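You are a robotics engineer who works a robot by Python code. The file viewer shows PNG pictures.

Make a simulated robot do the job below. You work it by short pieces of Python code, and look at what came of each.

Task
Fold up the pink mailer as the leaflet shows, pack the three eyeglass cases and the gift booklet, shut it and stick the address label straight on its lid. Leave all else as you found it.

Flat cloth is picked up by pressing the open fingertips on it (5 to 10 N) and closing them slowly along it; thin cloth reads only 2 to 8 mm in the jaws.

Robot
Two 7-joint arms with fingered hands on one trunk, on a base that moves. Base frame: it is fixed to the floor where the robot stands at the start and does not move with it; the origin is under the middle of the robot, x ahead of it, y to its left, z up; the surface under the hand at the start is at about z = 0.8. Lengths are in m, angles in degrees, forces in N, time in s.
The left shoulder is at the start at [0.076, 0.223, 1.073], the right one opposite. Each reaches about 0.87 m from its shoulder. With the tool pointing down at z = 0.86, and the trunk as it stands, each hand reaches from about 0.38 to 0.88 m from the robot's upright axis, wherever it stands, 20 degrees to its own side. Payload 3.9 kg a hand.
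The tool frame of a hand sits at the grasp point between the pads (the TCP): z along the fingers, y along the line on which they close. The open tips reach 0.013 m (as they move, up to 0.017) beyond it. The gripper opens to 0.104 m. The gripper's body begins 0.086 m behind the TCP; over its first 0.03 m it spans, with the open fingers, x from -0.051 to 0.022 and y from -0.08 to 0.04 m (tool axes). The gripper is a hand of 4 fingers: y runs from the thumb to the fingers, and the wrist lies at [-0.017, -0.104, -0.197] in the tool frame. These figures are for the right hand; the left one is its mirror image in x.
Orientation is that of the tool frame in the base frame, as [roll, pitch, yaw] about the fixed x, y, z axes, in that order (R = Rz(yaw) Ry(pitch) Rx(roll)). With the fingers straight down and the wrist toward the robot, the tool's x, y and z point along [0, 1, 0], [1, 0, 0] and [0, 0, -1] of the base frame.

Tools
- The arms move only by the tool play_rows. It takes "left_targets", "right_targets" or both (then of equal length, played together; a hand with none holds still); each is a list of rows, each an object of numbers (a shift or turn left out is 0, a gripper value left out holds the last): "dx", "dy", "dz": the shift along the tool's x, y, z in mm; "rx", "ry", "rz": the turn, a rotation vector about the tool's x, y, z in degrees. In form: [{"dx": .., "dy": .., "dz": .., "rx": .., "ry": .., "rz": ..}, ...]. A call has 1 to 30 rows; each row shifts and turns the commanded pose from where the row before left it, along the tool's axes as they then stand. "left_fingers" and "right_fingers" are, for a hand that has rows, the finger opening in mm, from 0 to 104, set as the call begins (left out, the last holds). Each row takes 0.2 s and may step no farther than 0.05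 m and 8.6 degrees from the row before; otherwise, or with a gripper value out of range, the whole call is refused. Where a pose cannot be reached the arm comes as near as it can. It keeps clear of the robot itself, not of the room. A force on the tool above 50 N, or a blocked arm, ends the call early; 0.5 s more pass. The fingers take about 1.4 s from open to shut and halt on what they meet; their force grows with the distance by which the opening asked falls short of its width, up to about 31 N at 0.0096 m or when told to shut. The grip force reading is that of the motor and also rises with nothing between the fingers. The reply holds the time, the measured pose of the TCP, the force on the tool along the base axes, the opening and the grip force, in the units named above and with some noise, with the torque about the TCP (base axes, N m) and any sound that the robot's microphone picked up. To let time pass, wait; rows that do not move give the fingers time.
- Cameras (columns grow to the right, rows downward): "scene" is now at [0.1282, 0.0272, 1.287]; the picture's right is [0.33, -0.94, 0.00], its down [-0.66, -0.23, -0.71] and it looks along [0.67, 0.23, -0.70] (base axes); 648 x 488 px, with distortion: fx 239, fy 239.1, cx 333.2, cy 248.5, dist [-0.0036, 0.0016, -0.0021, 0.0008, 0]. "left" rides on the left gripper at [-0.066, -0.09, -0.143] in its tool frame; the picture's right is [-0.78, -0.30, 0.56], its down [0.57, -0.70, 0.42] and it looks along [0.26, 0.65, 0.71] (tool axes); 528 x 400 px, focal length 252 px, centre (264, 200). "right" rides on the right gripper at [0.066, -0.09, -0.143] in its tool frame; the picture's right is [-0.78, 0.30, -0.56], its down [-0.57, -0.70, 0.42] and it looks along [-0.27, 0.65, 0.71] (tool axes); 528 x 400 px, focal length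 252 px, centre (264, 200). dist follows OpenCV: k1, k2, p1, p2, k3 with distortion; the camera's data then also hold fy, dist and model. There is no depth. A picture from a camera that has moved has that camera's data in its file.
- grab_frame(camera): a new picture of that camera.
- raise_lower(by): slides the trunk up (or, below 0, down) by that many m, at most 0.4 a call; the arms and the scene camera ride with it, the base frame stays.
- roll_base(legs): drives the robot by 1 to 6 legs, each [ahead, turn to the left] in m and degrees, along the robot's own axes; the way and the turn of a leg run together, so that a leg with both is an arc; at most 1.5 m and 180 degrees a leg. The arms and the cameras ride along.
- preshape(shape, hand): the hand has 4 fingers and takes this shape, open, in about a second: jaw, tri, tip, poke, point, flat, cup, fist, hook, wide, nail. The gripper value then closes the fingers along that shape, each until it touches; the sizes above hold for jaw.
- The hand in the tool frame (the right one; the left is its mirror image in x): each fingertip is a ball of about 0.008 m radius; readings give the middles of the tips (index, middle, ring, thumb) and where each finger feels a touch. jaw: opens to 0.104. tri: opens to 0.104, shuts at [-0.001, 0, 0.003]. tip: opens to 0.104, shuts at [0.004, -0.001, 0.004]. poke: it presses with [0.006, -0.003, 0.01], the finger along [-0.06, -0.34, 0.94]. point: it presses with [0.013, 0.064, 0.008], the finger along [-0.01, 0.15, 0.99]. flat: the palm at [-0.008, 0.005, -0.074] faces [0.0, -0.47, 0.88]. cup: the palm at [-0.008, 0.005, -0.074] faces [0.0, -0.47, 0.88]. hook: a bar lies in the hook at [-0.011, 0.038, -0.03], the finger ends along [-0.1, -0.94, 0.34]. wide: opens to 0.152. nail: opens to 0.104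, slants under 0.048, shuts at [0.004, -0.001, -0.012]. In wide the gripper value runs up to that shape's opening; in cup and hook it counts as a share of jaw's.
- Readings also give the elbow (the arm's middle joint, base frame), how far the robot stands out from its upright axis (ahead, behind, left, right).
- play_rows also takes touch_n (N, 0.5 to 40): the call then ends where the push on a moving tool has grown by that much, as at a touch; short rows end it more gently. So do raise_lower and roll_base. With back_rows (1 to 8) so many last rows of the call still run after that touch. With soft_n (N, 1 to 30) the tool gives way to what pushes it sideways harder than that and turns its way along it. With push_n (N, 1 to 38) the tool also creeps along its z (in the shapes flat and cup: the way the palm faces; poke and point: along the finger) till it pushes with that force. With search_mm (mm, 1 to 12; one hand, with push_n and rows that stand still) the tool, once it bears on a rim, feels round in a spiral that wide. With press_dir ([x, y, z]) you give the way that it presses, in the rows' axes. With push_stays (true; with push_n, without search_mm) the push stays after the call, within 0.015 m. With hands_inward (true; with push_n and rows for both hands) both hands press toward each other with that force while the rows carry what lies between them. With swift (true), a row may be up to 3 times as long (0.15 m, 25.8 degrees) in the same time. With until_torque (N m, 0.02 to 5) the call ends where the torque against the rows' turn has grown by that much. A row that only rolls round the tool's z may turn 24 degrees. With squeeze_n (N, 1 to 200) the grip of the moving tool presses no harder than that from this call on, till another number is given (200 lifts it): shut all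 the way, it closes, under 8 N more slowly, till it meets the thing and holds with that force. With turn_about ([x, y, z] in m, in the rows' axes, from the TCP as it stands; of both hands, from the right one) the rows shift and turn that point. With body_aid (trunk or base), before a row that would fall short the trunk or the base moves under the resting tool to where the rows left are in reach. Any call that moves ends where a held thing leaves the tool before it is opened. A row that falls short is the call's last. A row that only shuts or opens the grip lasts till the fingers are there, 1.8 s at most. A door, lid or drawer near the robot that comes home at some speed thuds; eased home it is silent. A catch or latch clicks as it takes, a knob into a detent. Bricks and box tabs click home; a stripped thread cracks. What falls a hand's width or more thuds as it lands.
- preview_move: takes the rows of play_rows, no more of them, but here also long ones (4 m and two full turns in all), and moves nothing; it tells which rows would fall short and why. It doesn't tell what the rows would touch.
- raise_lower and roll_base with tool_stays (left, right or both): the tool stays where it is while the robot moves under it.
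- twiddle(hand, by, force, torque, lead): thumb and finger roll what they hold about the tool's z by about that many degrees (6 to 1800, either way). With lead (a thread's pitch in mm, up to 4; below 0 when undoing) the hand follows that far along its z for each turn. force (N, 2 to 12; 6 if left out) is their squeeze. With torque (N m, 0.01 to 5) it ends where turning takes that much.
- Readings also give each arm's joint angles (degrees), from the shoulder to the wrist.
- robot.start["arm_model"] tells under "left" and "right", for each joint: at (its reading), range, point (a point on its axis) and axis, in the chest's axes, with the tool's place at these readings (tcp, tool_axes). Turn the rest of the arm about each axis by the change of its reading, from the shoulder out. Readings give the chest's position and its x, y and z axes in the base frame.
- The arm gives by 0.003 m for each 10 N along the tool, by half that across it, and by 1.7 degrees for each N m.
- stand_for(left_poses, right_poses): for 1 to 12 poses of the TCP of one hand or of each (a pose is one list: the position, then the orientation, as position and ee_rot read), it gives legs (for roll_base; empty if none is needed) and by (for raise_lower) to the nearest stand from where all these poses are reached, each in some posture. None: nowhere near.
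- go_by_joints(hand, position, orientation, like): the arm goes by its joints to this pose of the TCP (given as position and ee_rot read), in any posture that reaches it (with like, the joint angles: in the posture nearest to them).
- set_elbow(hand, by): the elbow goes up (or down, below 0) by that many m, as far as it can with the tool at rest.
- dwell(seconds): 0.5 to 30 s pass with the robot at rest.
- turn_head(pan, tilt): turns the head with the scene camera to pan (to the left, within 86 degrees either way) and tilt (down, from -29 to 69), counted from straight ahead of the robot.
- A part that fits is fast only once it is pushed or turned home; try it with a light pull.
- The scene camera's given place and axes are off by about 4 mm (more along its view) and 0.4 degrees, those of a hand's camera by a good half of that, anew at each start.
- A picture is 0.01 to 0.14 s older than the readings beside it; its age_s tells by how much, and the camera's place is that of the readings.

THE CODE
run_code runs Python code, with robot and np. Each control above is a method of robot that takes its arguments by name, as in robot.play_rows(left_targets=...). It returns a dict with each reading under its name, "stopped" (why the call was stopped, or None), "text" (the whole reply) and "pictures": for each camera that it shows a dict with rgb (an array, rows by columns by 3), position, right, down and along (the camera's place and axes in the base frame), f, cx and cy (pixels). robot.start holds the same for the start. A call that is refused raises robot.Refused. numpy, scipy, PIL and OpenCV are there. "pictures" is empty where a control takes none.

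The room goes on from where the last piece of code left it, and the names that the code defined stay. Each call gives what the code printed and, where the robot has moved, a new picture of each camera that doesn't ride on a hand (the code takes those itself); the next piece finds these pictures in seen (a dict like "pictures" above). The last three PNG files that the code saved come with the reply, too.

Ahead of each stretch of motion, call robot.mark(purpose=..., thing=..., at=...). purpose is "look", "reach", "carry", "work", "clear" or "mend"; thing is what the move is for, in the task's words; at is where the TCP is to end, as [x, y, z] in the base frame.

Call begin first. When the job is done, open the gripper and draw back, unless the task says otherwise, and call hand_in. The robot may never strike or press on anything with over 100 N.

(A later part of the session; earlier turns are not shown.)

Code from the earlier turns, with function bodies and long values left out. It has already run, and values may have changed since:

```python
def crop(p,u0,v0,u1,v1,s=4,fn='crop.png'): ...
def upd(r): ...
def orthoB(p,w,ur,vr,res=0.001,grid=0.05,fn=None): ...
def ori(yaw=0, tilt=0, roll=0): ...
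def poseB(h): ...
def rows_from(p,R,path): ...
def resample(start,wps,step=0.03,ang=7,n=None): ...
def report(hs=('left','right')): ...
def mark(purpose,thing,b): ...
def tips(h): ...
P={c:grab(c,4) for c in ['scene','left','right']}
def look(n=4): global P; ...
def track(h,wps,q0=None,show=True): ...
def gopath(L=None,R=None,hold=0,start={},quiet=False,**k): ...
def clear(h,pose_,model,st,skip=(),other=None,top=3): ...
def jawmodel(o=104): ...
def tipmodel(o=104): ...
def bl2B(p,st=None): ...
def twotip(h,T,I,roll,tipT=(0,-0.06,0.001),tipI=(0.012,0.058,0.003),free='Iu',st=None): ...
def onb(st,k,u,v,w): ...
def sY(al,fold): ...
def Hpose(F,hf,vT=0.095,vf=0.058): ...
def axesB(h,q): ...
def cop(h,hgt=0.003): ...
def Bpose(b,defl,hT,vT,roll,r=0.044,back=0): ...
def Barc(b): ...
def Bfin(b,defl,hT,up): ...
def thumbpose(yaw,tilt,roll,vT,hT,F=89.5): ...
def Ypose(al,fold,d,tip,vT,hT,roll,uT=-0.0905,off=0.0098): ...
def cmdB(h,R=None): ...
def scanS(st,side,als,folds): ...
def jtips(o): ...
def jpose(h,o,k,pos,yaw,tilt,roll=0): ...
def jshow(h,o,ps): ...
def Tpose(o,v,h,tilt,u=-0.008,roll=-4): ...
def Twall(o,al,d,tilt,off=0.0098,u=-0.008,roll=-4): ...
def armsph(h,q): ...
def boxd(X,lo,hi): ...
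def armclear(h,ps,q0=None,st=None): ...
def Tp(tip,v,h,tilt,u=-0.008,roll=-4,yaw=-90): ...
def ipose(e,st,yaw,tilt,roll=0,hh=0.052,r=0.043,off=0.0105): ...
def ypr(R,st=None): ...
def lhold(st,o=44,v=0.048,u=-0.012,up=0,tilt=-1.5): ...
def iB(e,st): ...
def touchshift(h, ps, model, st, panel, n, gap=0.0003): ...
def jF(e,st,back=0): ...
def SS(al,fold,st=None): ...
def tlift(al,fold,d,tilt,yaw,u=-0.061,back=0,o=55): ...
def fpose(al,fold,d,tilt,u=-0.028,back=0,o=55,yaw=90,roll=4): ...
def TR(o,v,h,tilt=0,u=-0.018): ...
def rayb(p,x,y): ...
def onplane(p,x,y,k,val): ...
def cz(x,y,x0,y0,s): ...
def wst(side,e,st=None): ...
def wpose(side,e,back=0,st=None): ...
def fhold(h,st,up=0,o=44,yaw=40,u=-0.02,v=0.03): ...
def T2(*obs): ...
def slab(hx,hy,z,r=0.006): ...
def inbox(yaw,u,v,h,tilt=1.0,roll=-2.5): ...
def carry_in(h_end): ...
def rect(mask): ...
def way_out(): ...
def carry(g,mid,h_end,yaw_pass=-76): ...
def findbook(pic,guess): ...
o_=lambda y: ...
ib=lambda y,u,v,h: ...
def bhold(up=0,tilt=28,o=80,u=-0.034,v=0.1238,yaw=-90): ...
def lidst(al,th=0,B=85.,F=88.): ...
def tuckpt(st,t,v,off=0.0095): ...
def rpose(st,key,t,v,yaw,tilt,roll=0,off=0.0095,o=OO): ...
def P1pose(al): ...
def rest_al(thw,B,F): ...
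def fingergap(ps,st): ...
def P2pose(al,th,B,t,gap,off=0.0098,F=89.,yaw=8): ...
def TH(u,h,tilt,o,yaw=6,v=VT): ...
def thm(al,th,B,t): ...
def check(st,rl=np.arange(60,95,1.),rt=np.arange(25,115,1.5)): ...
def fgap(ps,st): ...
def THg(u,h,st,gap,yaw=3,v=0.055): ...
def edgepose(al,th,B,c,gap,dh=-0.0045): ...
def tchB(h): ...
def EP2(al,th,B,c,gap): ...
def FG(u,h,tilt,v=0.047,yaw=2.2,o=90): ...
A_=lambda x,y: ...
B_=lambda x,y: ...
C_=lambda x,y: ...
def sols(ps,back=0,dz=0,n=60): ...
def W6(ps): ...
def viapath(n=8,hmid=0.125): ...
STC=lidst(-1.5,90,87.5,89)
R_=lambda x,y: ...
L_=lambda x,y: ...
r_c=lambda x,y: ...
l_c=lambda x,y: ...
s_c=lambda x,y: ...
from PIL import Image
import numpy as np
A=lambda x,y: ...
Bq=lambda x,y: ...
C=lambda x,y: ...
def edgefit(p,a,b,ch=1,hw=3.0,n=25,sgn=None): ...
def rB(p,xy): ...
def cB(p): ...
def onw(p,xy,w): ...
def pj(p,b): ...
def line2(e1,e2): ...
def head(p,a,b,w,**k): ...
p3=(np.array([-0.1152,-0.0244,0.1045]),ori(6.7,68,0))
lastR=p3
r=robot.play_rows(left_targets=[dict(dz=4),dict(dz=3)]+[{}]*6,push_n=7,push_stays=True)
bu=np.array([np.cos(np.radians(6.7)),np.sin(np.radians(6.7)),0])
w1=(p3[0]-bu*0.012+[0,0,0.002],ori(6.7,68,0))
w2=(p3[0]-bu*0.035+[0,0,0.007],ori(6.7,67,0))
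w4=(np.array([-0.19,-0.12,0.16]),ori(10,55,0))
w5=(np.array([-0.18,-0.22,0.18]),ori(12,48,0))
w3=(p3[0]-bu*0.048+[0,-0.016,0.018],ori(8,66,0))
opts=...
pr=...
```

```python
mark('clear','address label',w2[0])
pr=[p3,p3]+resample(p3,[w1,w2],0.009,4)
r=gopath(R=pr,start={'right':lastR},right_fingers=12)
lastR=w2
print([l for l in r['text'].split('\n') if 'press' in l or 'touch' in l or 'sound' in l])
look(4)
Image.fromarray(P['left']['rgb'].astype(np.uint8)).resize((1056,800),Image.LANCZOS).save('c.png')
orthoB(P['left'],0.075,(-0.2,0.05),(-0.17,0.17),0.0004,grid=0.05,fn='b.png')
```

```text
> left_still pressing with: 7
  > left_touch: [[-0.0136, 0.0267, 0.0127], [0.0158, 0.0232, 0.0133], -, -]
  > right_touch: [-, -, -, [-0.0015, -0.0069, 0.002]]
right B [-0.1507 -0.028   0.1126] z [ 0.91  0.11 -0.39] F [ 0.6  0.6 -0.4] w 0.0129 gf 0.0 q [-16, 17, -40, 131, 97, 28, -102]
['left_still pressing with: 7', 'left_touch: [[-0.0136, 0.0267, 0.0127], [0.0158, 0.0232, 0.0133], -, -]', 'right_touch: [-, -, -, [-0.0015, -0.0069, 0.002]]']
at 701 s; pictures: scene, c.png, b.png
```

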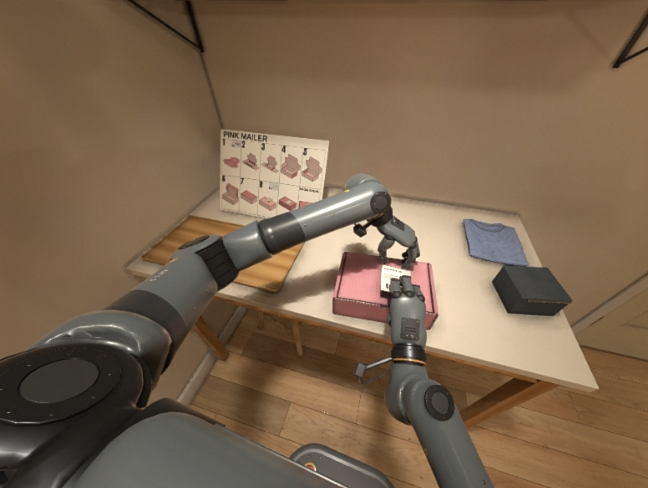

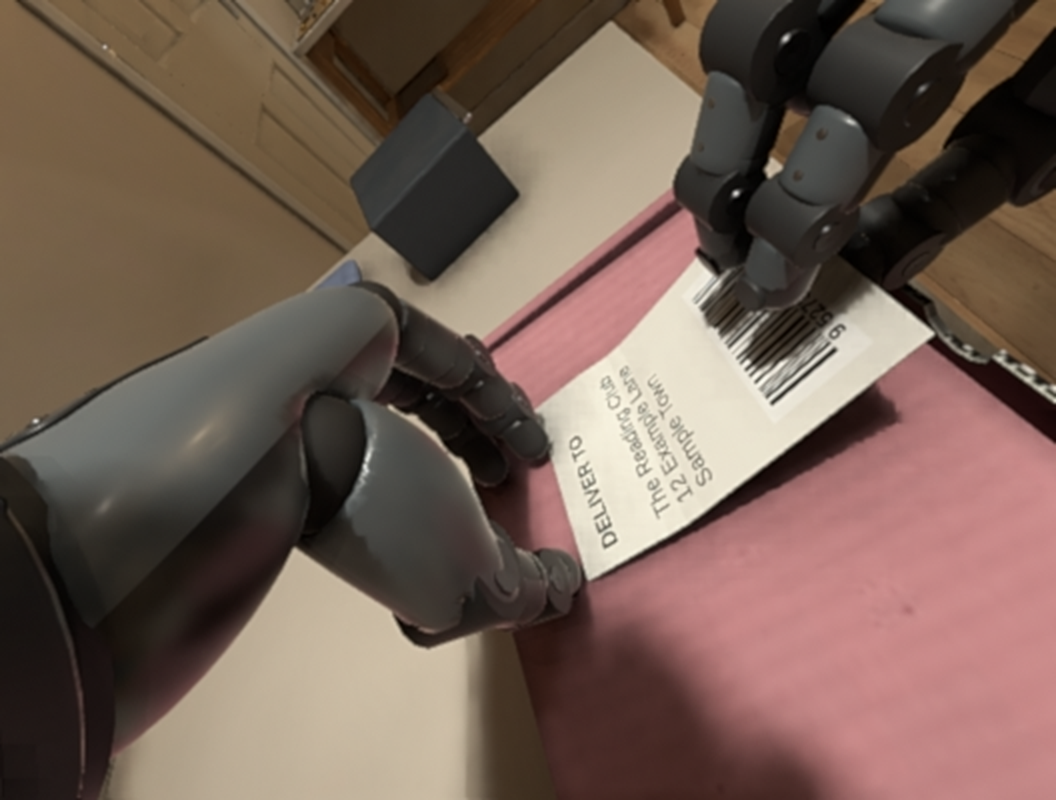

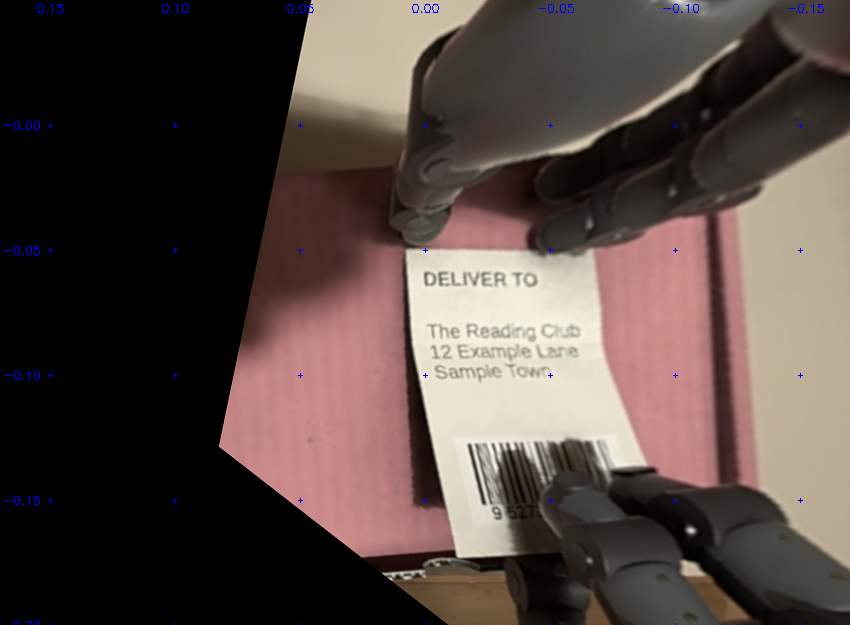

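```python
look(8)
PA={c:P[c] for c in P}
crop(P['right'],140,180,360,360,5,'a.png')
crop(P['left'],260,60,500,310,4,'b.png')
orthoB(P['scene'],0.075,(-0.25,0.03),(-0.17,0.17),0.0004,grid=0.05,fn='c.png')
print(r['text'])
```

```text
t: 700.0
left_position: [0.6341, 0.1013, 0.8894]
left_ee_rot: [179.9, -0.4, 17.6]
left_force: [-1.3, -0.1, 5.7]
left_still pressing with: 7
left_moment: [-0.13, -0.07, -0.06]
left_grip_width: 0.0364
left_gripper_force: 0.0
left_shape: jaw
left_fingertips: [[-0.0087, 0.0247, 0.0046], [0.0109, 0.0256, 0.0044], [0.0315, 0.0264, 0.0012], [0.0018, -0.0258, 0.0029]]
left_touch: [[-0.0136, 0.0267, 0.0127], [0.0158, 0.0232, 0.0133], -, -]
left_joint angles: [54.6, 37.0, -46.4, 90.7, 82.5, -69.1, -30.2]
left_elbow: [0.3117, 0.3789, 1.0477]
right_position: [0.5299, 0.0703, 0.9126]
right_ee_rot: [113.0, -0.1, 109.8]
right_force: [0.5, 0.7, -0.4]
right_moment: [0.01, 0.01, 0.0]
right_grip_width: 0.0129
right_gripper_force: 0.0
right_shape: tri
right_fingertips: [[0.0083, 0.0139, 0.0041], [-0.0106, 0.0133, 0.0037], [-0.03, -0.0073, -0.0539], [-0.0002, -0.0139, 0.0034]]
right_touch: [-, -, -, [-0.0015, -0.0069, 0.002]]
right_joint angles: [-16.1, 17.0, -40.5, 130.8, 96.7, 28.0, -101.6]
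right_elbow: [0.0964, -0.2877, 0.8788]
right joints allow a turn about the tool's z of: [50.0, -70.0]
trunk travel left (down, up): [-0.606, 0.334]
robot x, y, heading: [0.0414, -0.007, 9.0]
stands out: [0.652, 0.24, 0.415, 0.359]
chest position: [0.0442, -0.0069, 1.1533]
chest axes: [[0.9873, 0.1586, 0.0006], [-0.1586, 0.9873, 0.0001], [-0.0006, -0.0002, 1.0]]
head pan, tilt: [19.1, 44.6]
at 701 s; pictures: a.png, b.png, c.png
```

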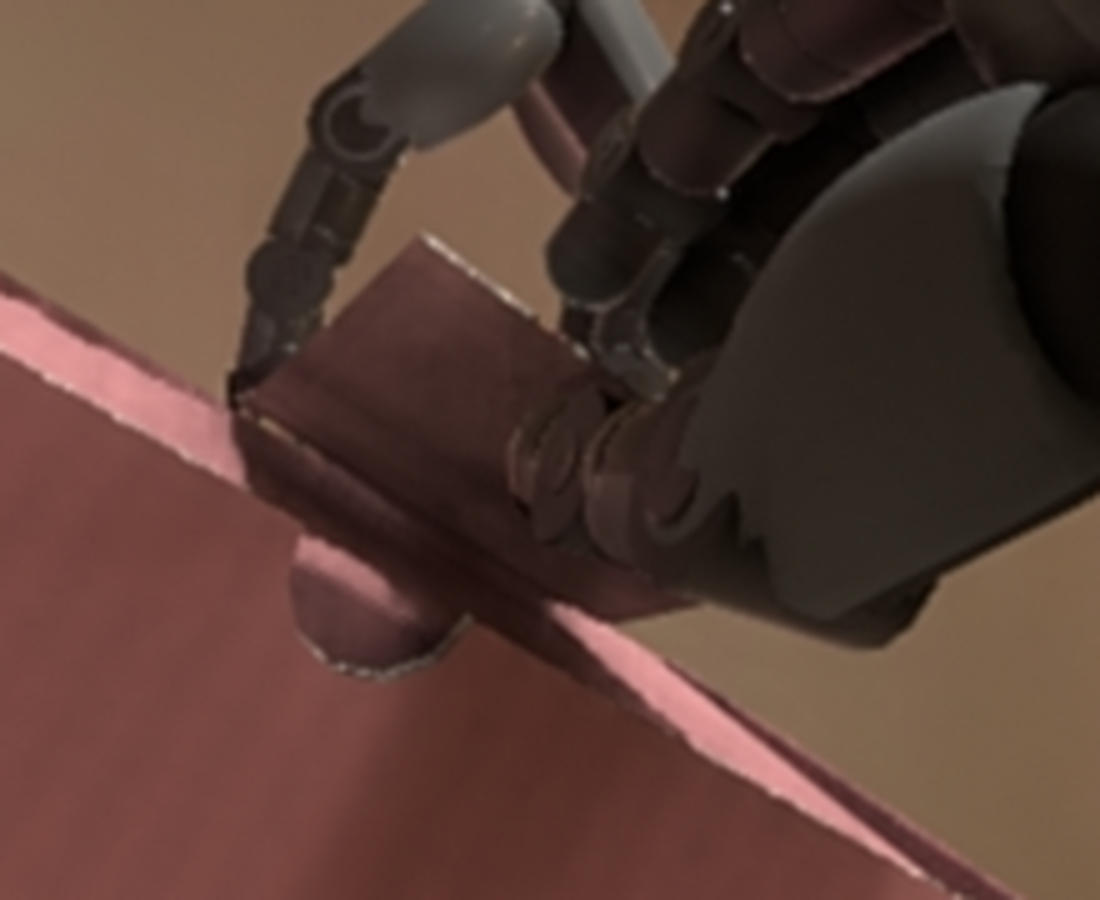

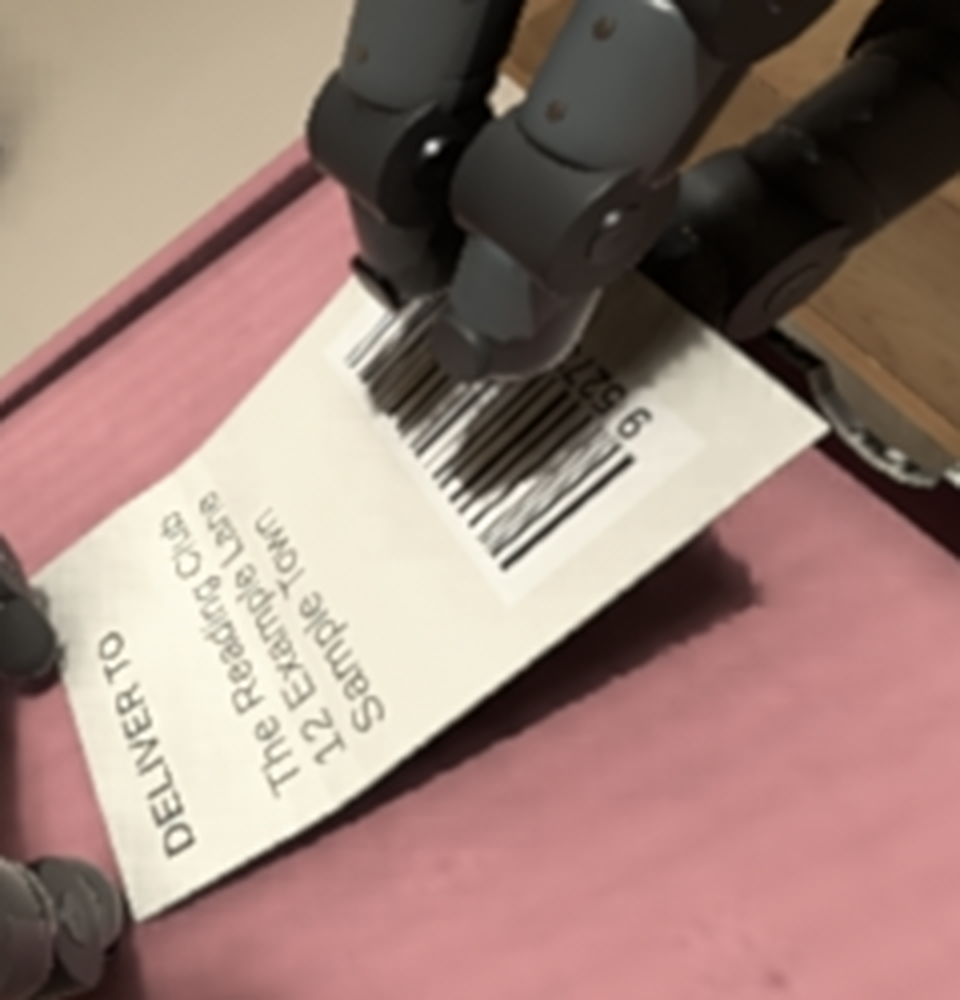

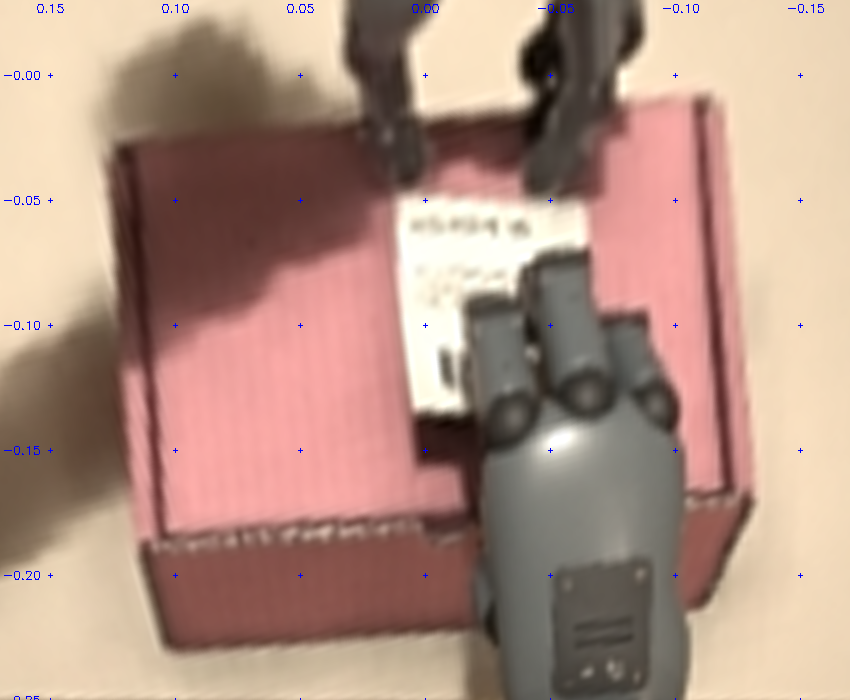

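```python
Aa=lambda x,y:(PA['left'],*cz(x,y,260,60,4))
Bq=lambda x,y:(PA['right'],*cz(x,y,140,180,5))
nl=T2(Aa(831,430),Bq(422,233))
pR,RR=poseB('right')
print('nl tool',RR.T@(nl-pR))
def sc(x,y): # scene ortho px -> scene pic px
    return (PA['scene'],*pj(PA['scene'],(0.03-y*0.0004,0.17-x*0.0004,0.075)))
fl=T2(Aa(137,922),sc(397,196)); fr=T2(Aa(28,582),sc(588,203))
print(RR.T@(fl-pR),RR.T@(fr-pR))
h1=T2(Aa(340,806),Bq(235,402))
print('heading',np.degrees(np.arctan2(*(fl-nl)[[1,0]])),np.degrees(np.arctan2(*(fl-fr)[[1,0]]))-90)
Image.fromarray(PA['right']['rgb'].astype(np.uint8)).resize((1056,800),Image.LANCZOS).save('a.png')
g=np.clip((PA['right']['rgb'].astype(float)/255)**0.55*300,0,255)
crop(dict(PA['right'],rgb=g.astype(np.uint8)),205,215,305,315,10,'b.png')
g=np.clip((PA['left']['rgb'].astype(float)/255)**0.6*270,0,255)
crop(dict(PA['left'],rgb=g.astype(np.uint8)),335,90,475,190,8,'c.png')
```

```text
[-0.1601  0.0055  0.1101] [[1.0, 2.0], [1.4, 0.1]]
nl tool [ 0.0343687  -0.00449631 -0.00399136]
[-0.0528  0.0107  0.0803] [[1.5, 1.1], [0.3, -0.2]]
[-0.05   -0.0658  0.0747] [[1.3, 0.4], [0.2, -0.3]]
[0.02677137 0.01000445 0.1063477 ] [-0.0494618   0.00250477  0.10270534]
[-0.0893  0.0095  0.0789] [[2.3, 4.4], [3.2, 0.6]]
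heading 2.7750797109451057 2.087715157672818
at 701 s; pictures: a.png, b.png, c.png
```

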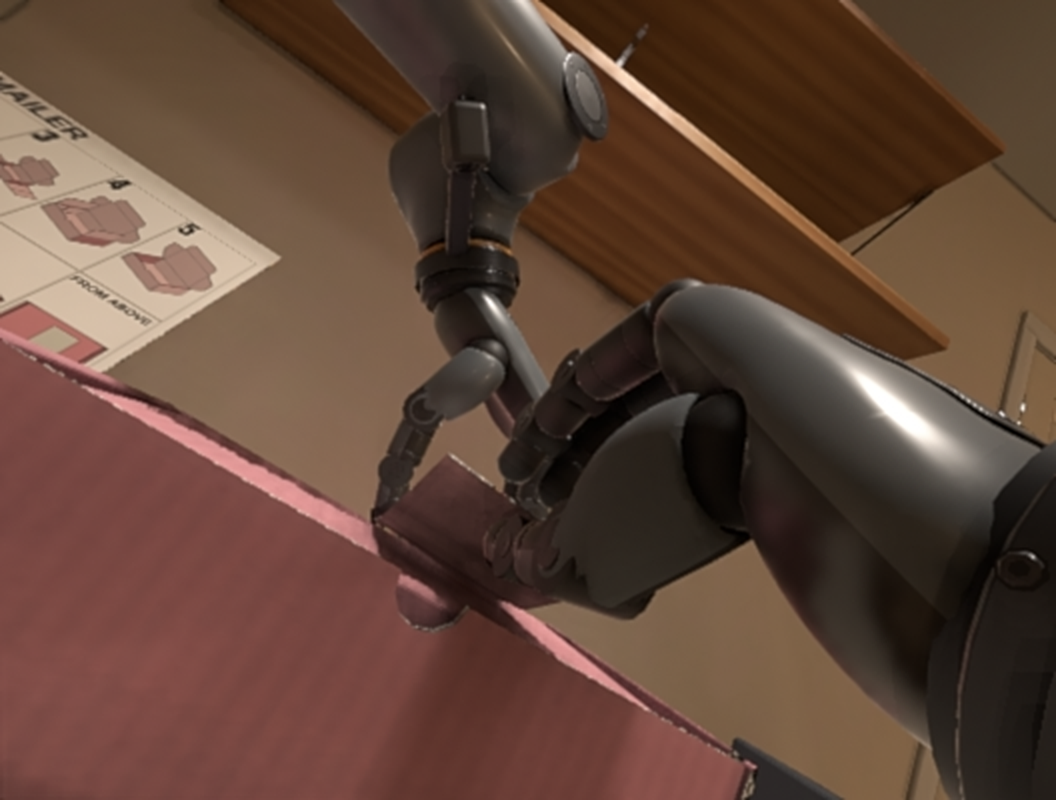

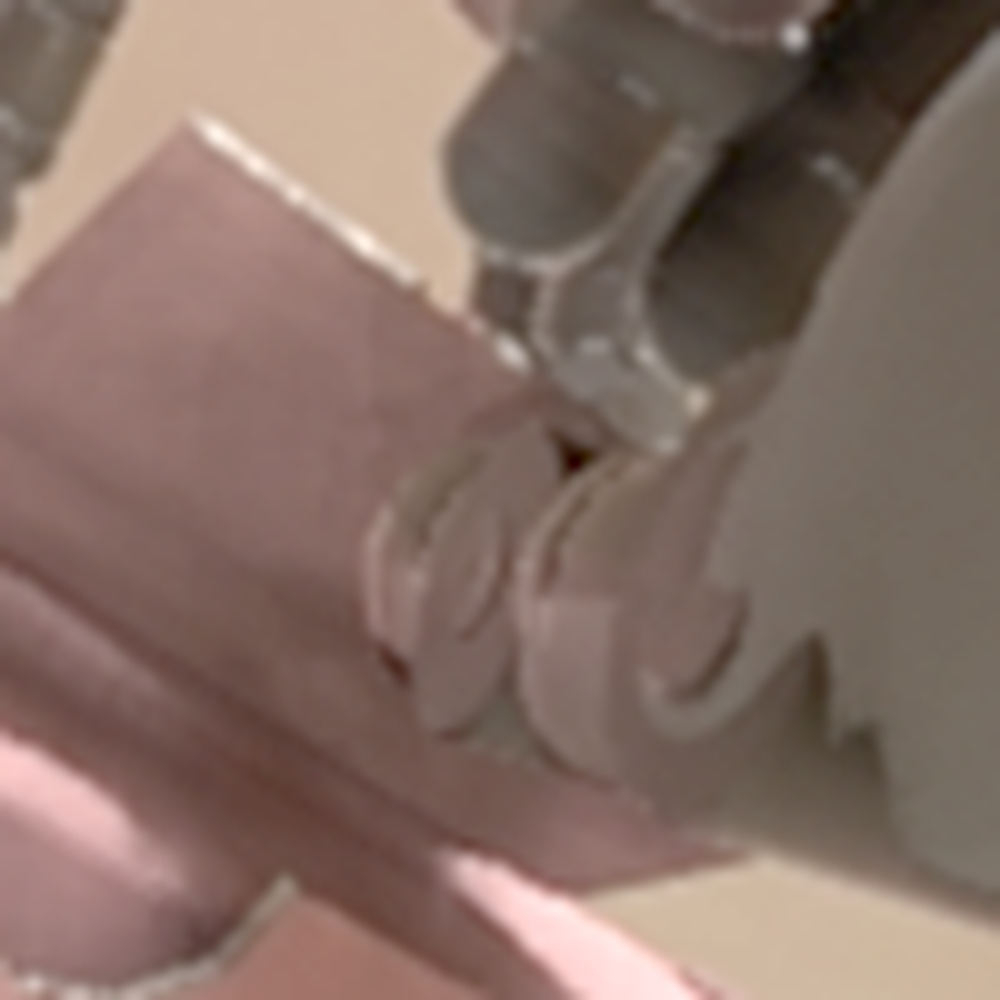

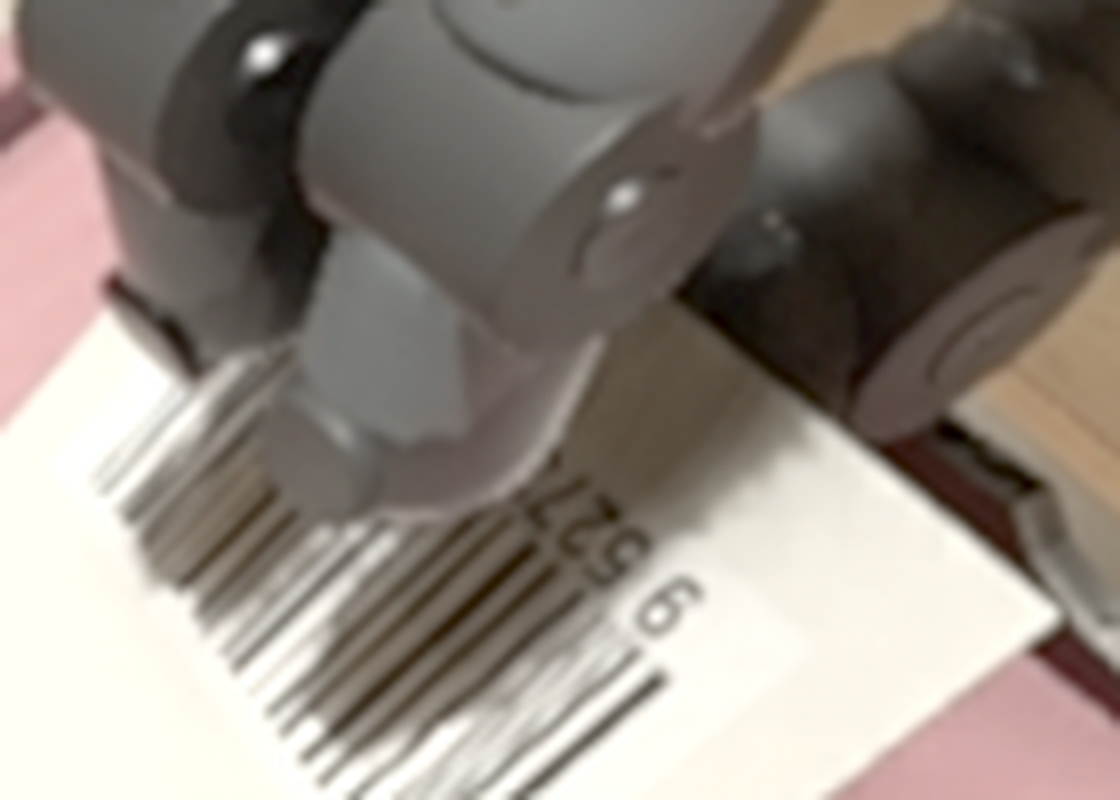

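```python
g1=(w2[0]+w2[1][:,2]*0.006,w2[1])
print(clear('right',g1,jawmodel(13),STC))
mark('mend','address label',g1[0])
r=gopath(R=resample(w2,[g1],n=2)+[g1]*2,start={'right':lastR})
lastR=g1
print([l for l in r['text'].split('\n') if 'force' in l])
look(6)
PB={c:P[c] for c in P}
crop(P['right'],140,180,360,360,5,'a.png')
crop(P['left'],260,60,500,310,4,'b.png')
```

```text
[('ttip-F', 13), ('ttip-lid', 14), ('thumb-F', 14)]
  > left_mean force: [-0.71, -0.33, 6.56]
  > left_still pressing with: 7
  > left_touch: [[-0.0131, 0.0273, 0.0132], [0.0156, 0.0239, 0.0126], -, [-0.0035, -0.0298, 0.0129]]
  > right_mean force: [0.49, -0.6, -0.12]
  > right_touch: [-, -, -, [-0.0007, -0.0083, -0.0003]]
right B [-0.1447 -0.0276  0.109 ] z [ 0.91  0.11 -0.39] F [ 0.3 -0.1  0.4] w 0.0141 gf 0.0 q [-15, 16, -40, 130, 97, 28, -101]
['left_force: [-1.5, -0.7, 6.4]', 'left_mean force: [-0.71, -0.33, 6.56]', 'left_gripper_force: 0.0', 'right_force: [0.3, 0.0, 0.4]', 'right_mean force: [0.49, -0.6, -0.12]', 'right_gripper_force: 0.0']
at 702 s; pictures: scene, a.png, b.png
```

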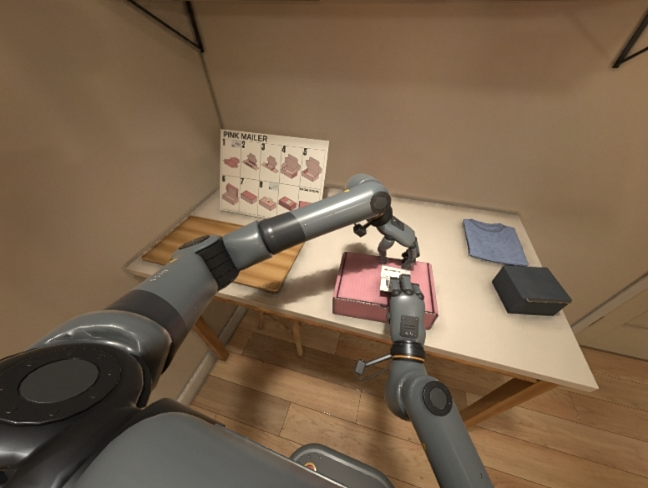

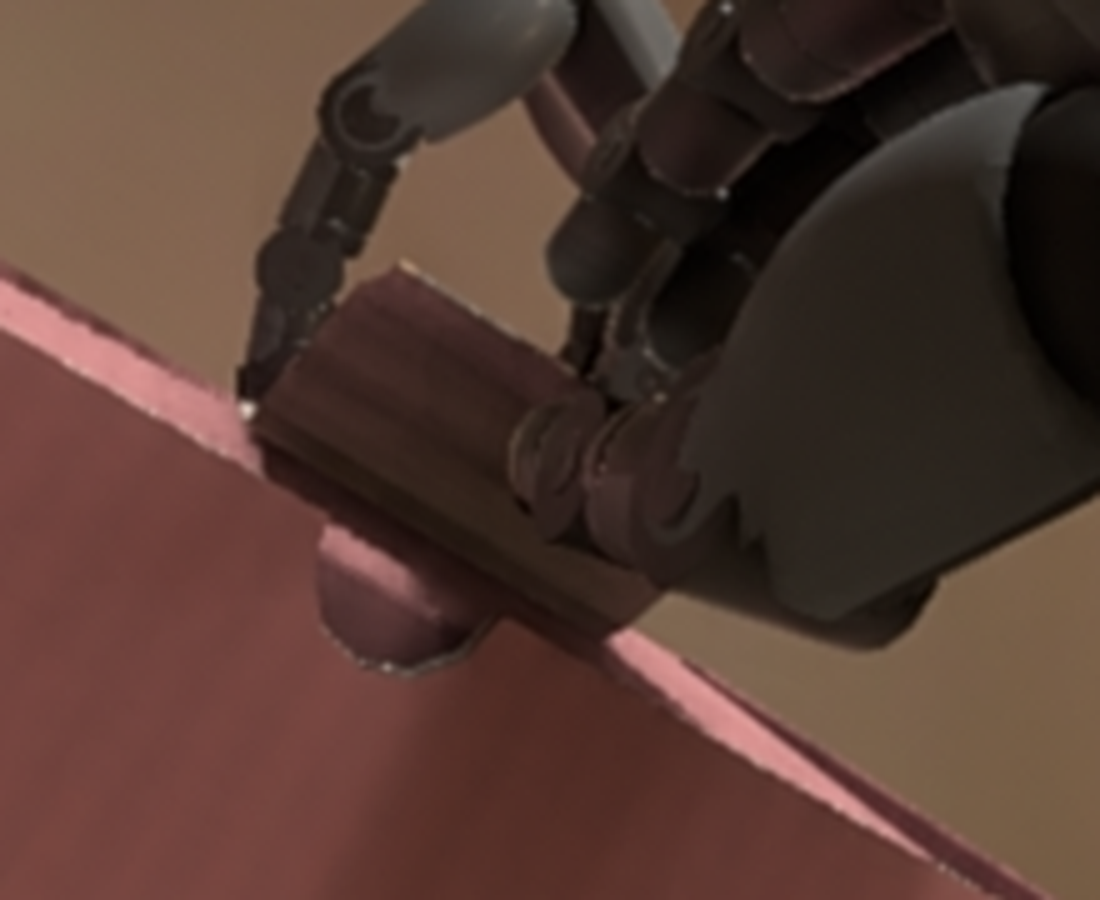

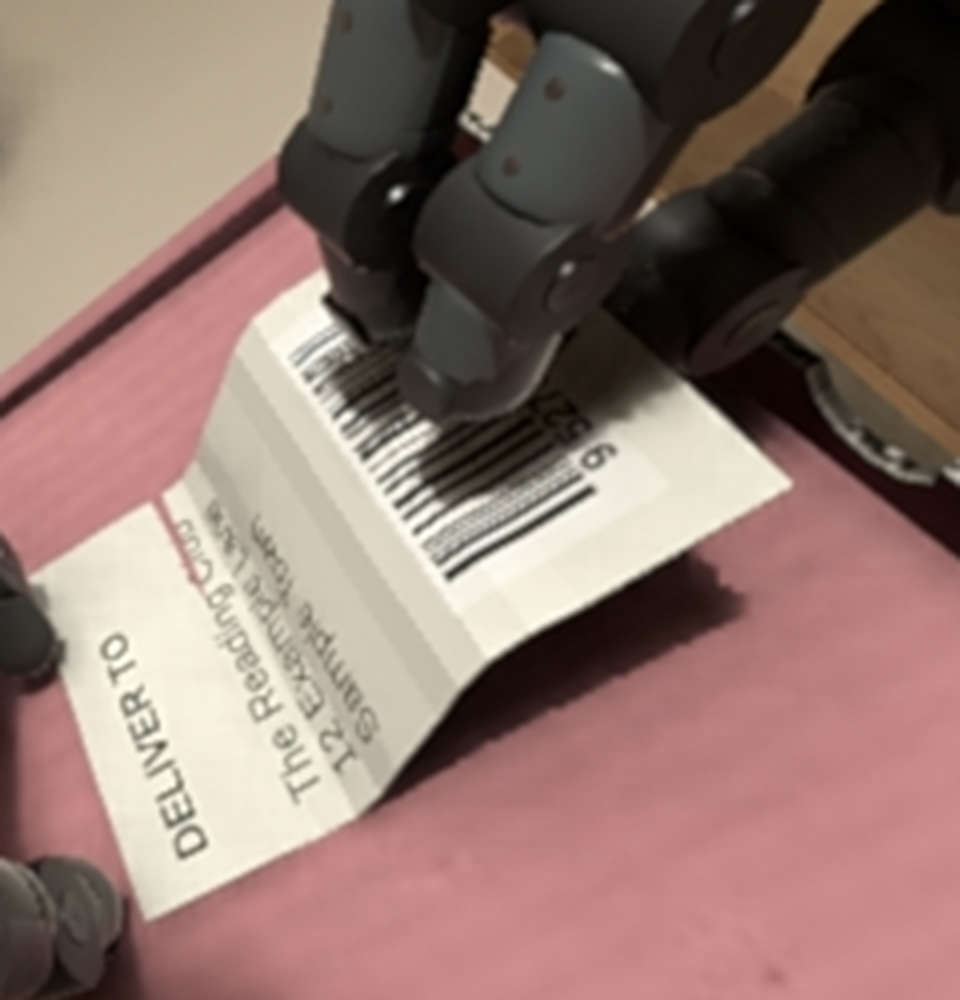

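```python
orthoB(PB['left'],0.075,(-0.2,0.0),(-0.14,0.07),0.0002,grid=0.05,fn='a.png')
orthoB(PB['scene'],0.075,(-0.25,0.03),(-0.17,0.17),0.0003,grid=0.05,fn='b.png')
L,Sn=PB['left'],PB['scene']
print('label far');head(L,(-0.0505,-0.04,0.075),(-0.0515,0.005,0.075),0.075)
print('label left');head(L,(-0.083,0.0075,0.075),(-0.054,0.008,0.075),0.075)
print('lid back (left cam)');head(L,(-0.0175,0.02,0.0765),(-0.020,0.05,0.0765),0.0765)
print('lid back (scene)');head(Sn,(-0.021,0.035,0.0765),(-0.027,0.11,0.0765),0.0765)
print('lid left slit');head(Sn,(-0.175,0.105,0.0765),(-0.12,0.109,0.0765),0.0765,sgn=1)
print('lid right slit');head(Sn,(-0.16,-0.119,0.0765),(-0.02,-0.109,0.0765),0.0765,sgn=-1)
print('right slit left cam');head(L,(-0.14,-0.118,0.075),(-0.045,-0.1125,0.075),0.075,sgn=-1)
```

```text
label far
[-0.0505 -0.04    0.075 ] [-0.0512  0.005   0.075 ] dir 90.88 rms 0.10
label left
[-0.083   0.0081  0.075 ] [-0.0541  0.0085  0.075 ] dir 0.79 rms 0.09
lid back (left cam)
[-0.018   0.0201  0.0765] [-0.0201  0.05    0.0765] dir 93.96 rms 0.11
lid back (scene)
[-0.0191  0.0351  0.0765] [-0.0261  0.1101  0.0765] dir 95.31 rms 0.15
lid left slit
[-0.175   0.104   0.0765] [-0.12    0.1079  0.0765] dir 4.04 rms 0.09
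lid right slit
[-0.1604 -0.118   0.0765] [-0.0208 -0.107   0.0765] dir 4.52 rms 0.09
right slit left cam
[-0.14   -0.1178  0.075 ] [-0.0448 -0.1131  0.075 ] dir 2.81 rms 0.20
at 702 s; pictures: a.png, b.png
```

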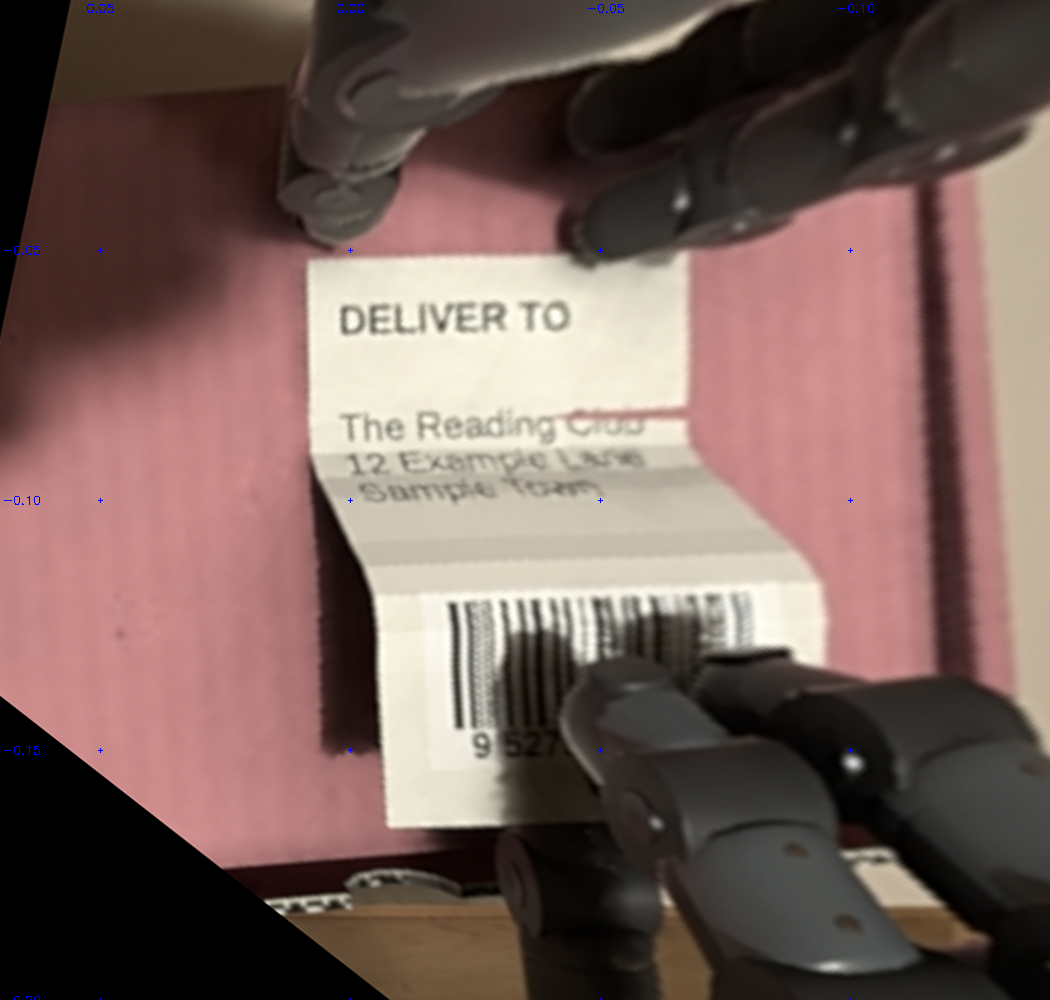

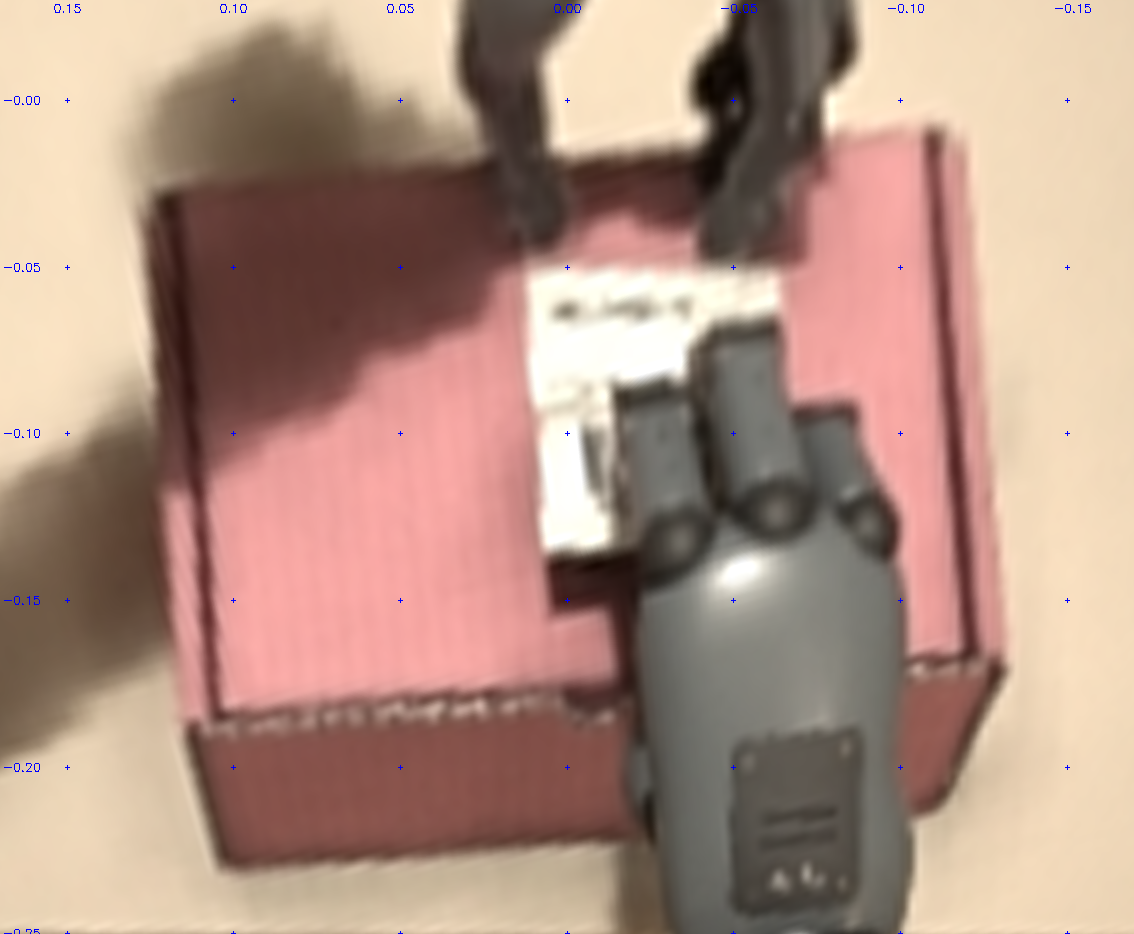

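```python
mark('mend','address label',(-0.035,-0.0195,0.088))
r=robot.play_rows(left_targets=[dict(dx=2.5),dict(dx=2.5),dict(dx=2),{},{}],push_n=6,push_stays=True)
upd(r)
r=robot.play_rows(right_targets=[{},{},{}],right_fingers=0,squeeze_n=5)
upd(r);report()
print([l for l in r['text'].split('\n') if 'force' in l or 'touch' in l or 'tips' in l or l.startswith('t:')])
look(6)
crop(P['right'],140,180,360,360,5,'a.png')
crop(P['left'],260,60,500,310,4,'b.png')
```

```text
left B [-0.0356 -0.0203  0.0887] z [ 0.01  0.   -1.  ] F [ 0.3 -1.9  7.2] w 0.0352 gf 0.1 q [55, 36, -46, 89, 83, -69, -31]
right B [-0.1447 -0.0274  0.1091] z [ 0.91  0.11 -0.39] F [-0.4 -1.   1.9] w 0.0036 gf 5.1 q [-15, 16, -40, 129, 96, 28, -101]
['t: 705.8', 'left_force: [0.7, -1.8, 7.2]', 'left_mean force: [-1.04, -0.9, 6.29]', 'left_gripper_force: 0.1', 'left_fingertips: [[-0.0089, 0.0262, 0.0038], [0.0108, 0.0252, 0.0038], [0.0315, 0.0264, 0.0012], [-0.0014, -0.026, 0.0025]]', 'left_touch: [-, [0.0164, 0.0228, 0.0129], -, [-0.0054, -0.0294, 0.0125]]', 'right_force: [-0.2, -1.1, 1.9]', 'right_mean force: [-0.11, -0.92, 0.24]', 'right_gripper_force: 5.1', 'right_fingertips: [[0.0071, 0.0054, 0.0039], [-0.0107, 0.0041, 0.0034], [-0.0297, -0.0057, -0.0633], [-0.0002, -0.0101, 0.0028]]', 'right_touch: [[0.0084, -0.0007, 0.0053], [-0.0109, -0.0018, 0.0037], -, [0.0004, -0.0025, -0.0001]]']
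at 706 s; pictures: scene, a.png, b.png
```

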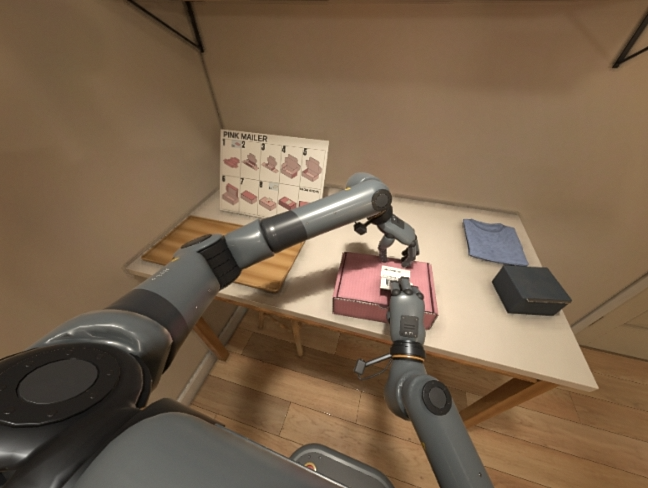

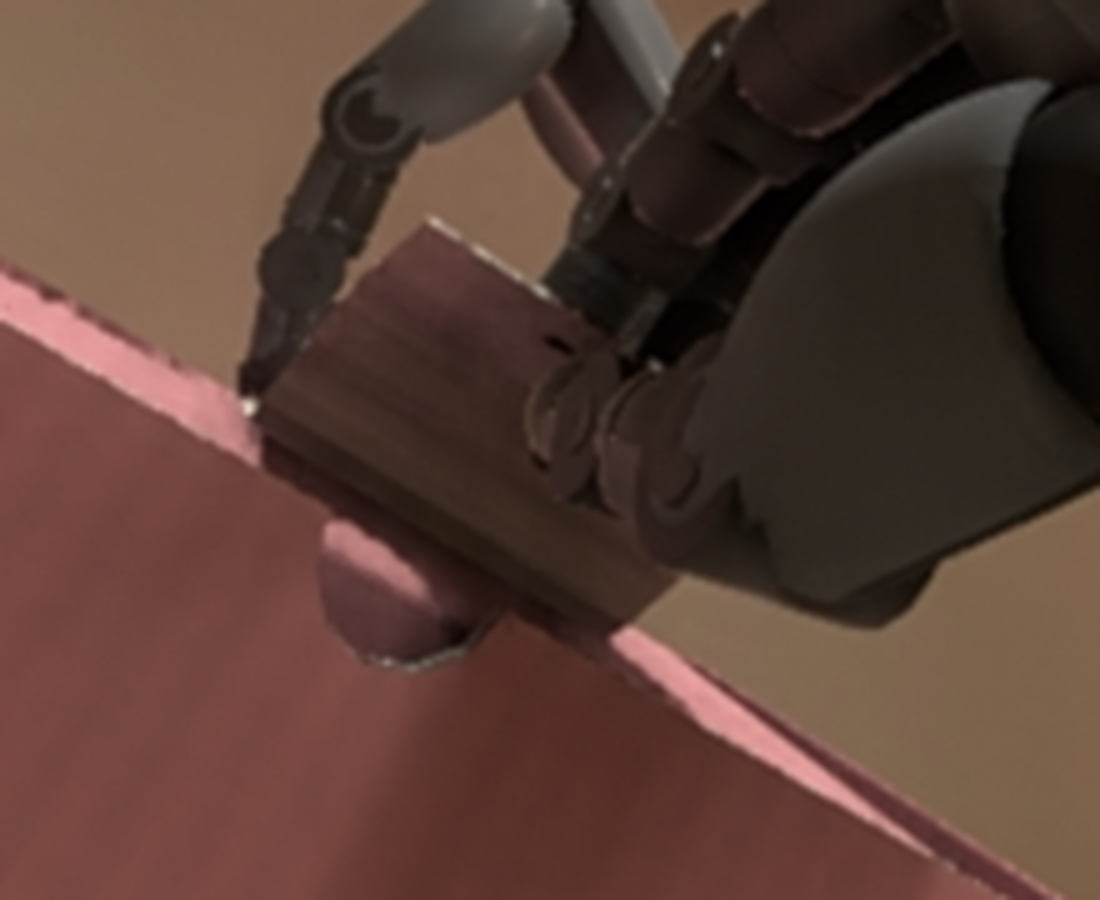

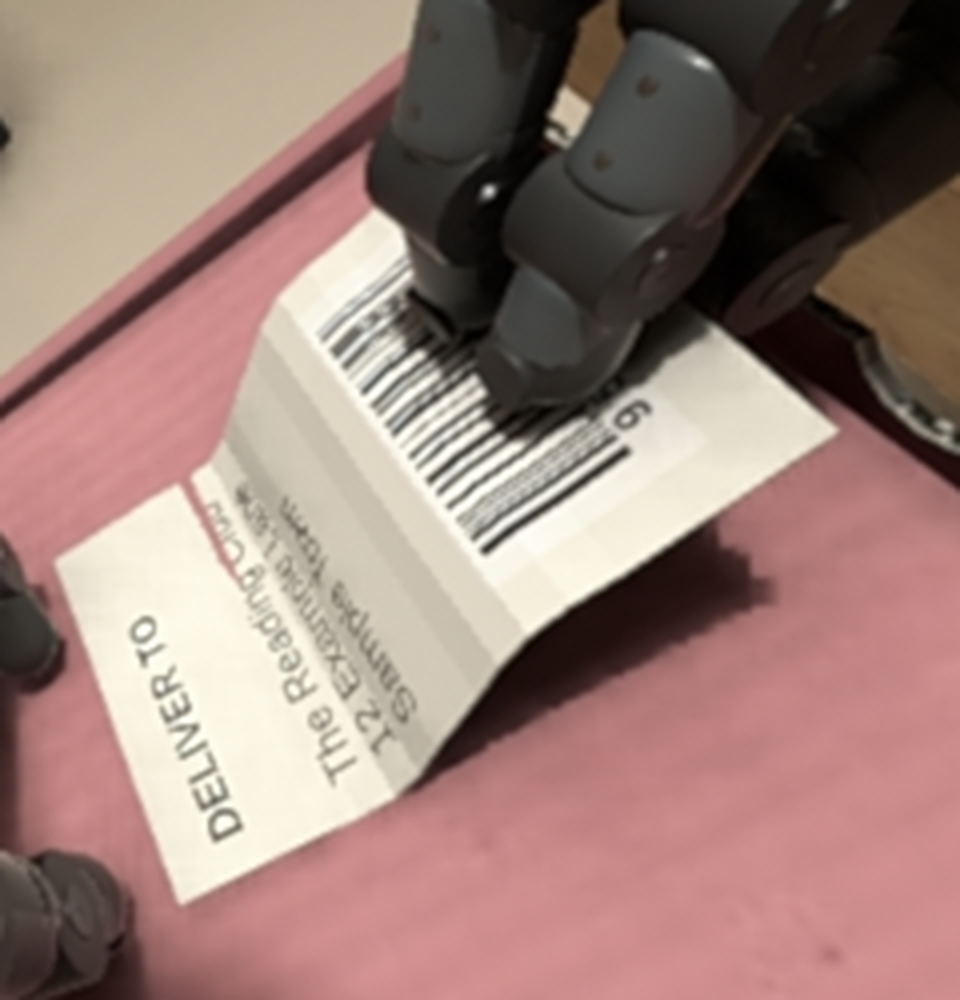

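```python
k1=(np.array([-0.136,-0.0275,0.146]),ori(6.7,70,0))
mark('mend','address label',k1[0])
path=resample(g1,[k1],0.005,2)
r=gopath(R=path,start={'right':g1},touch_n=4)
print(r['stopped'],[l for l in r['text'].split('\n') if 'force' in l or 'touch' in l or 'tips' in l or l.startswith('t:') or 'sound' in l])
look(6)
Image.fromarray(P['left']['rgb'].astype(np.uint8)).resize((1056,800),Image.LANCZOS).save('a.png')
crop(P['right'],120,180,360,400,4,'b.png')
```

```text
> left_still pressing with: 6
  > left_touch: [-, [0.0157, 0.0232, 0.0129], -, [-0.0036, -0.0308, 0.0132]]
  > right_touch: [[0.008, -0.0009, 0.0013], [-0.0114, -0.0026, 0.0023], -, [-0.0005, -0.004, 0.0025]]
right B [-0.1361 -0.0293  0.1465] z [ 0.93  0.11 -0.34] F [ 0.2 -0.5  0.6] w 0.0008 gf 5.5 q [-13, 16, -38, 132, 101, 27, -106]
None ['t: 707.9', 'left_force: [1.0, -1.2, 6.6]', 'left_gripper_force: 0.0', 'left_fingertips: [[-0.0089, 0.0262, 0.0038], [0.0104, 0.0261, 0.0044], [0.0315, 0.0264, 0.0012], [-0.0001, -0.0266, 0.0021]]', 'left_touch: [-, [0.0157, 0.0232, 0.0129], -, [-0.0036, -0.0308, 0.0132]]', 'right_force: [0.3, -0.4, 0.6]', 'right_gripper_force: 5.5', 'right_fingertips: [[0.0071, 0.0054, 0.0039], [-0.0108, 0.0034, 0.0034], [-0.0297, -0.0057, -0.0633], [-0.0002, -0.0101, 0.0028]]', 'right_touch: [[0.008, -0.0009, 0.0013], [-0.0114, -0.0026, 0.0023], -, [-0.0005, -0.004, 0.0025]]']
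at 708 s; pictures: scene, a.png, b.png
```

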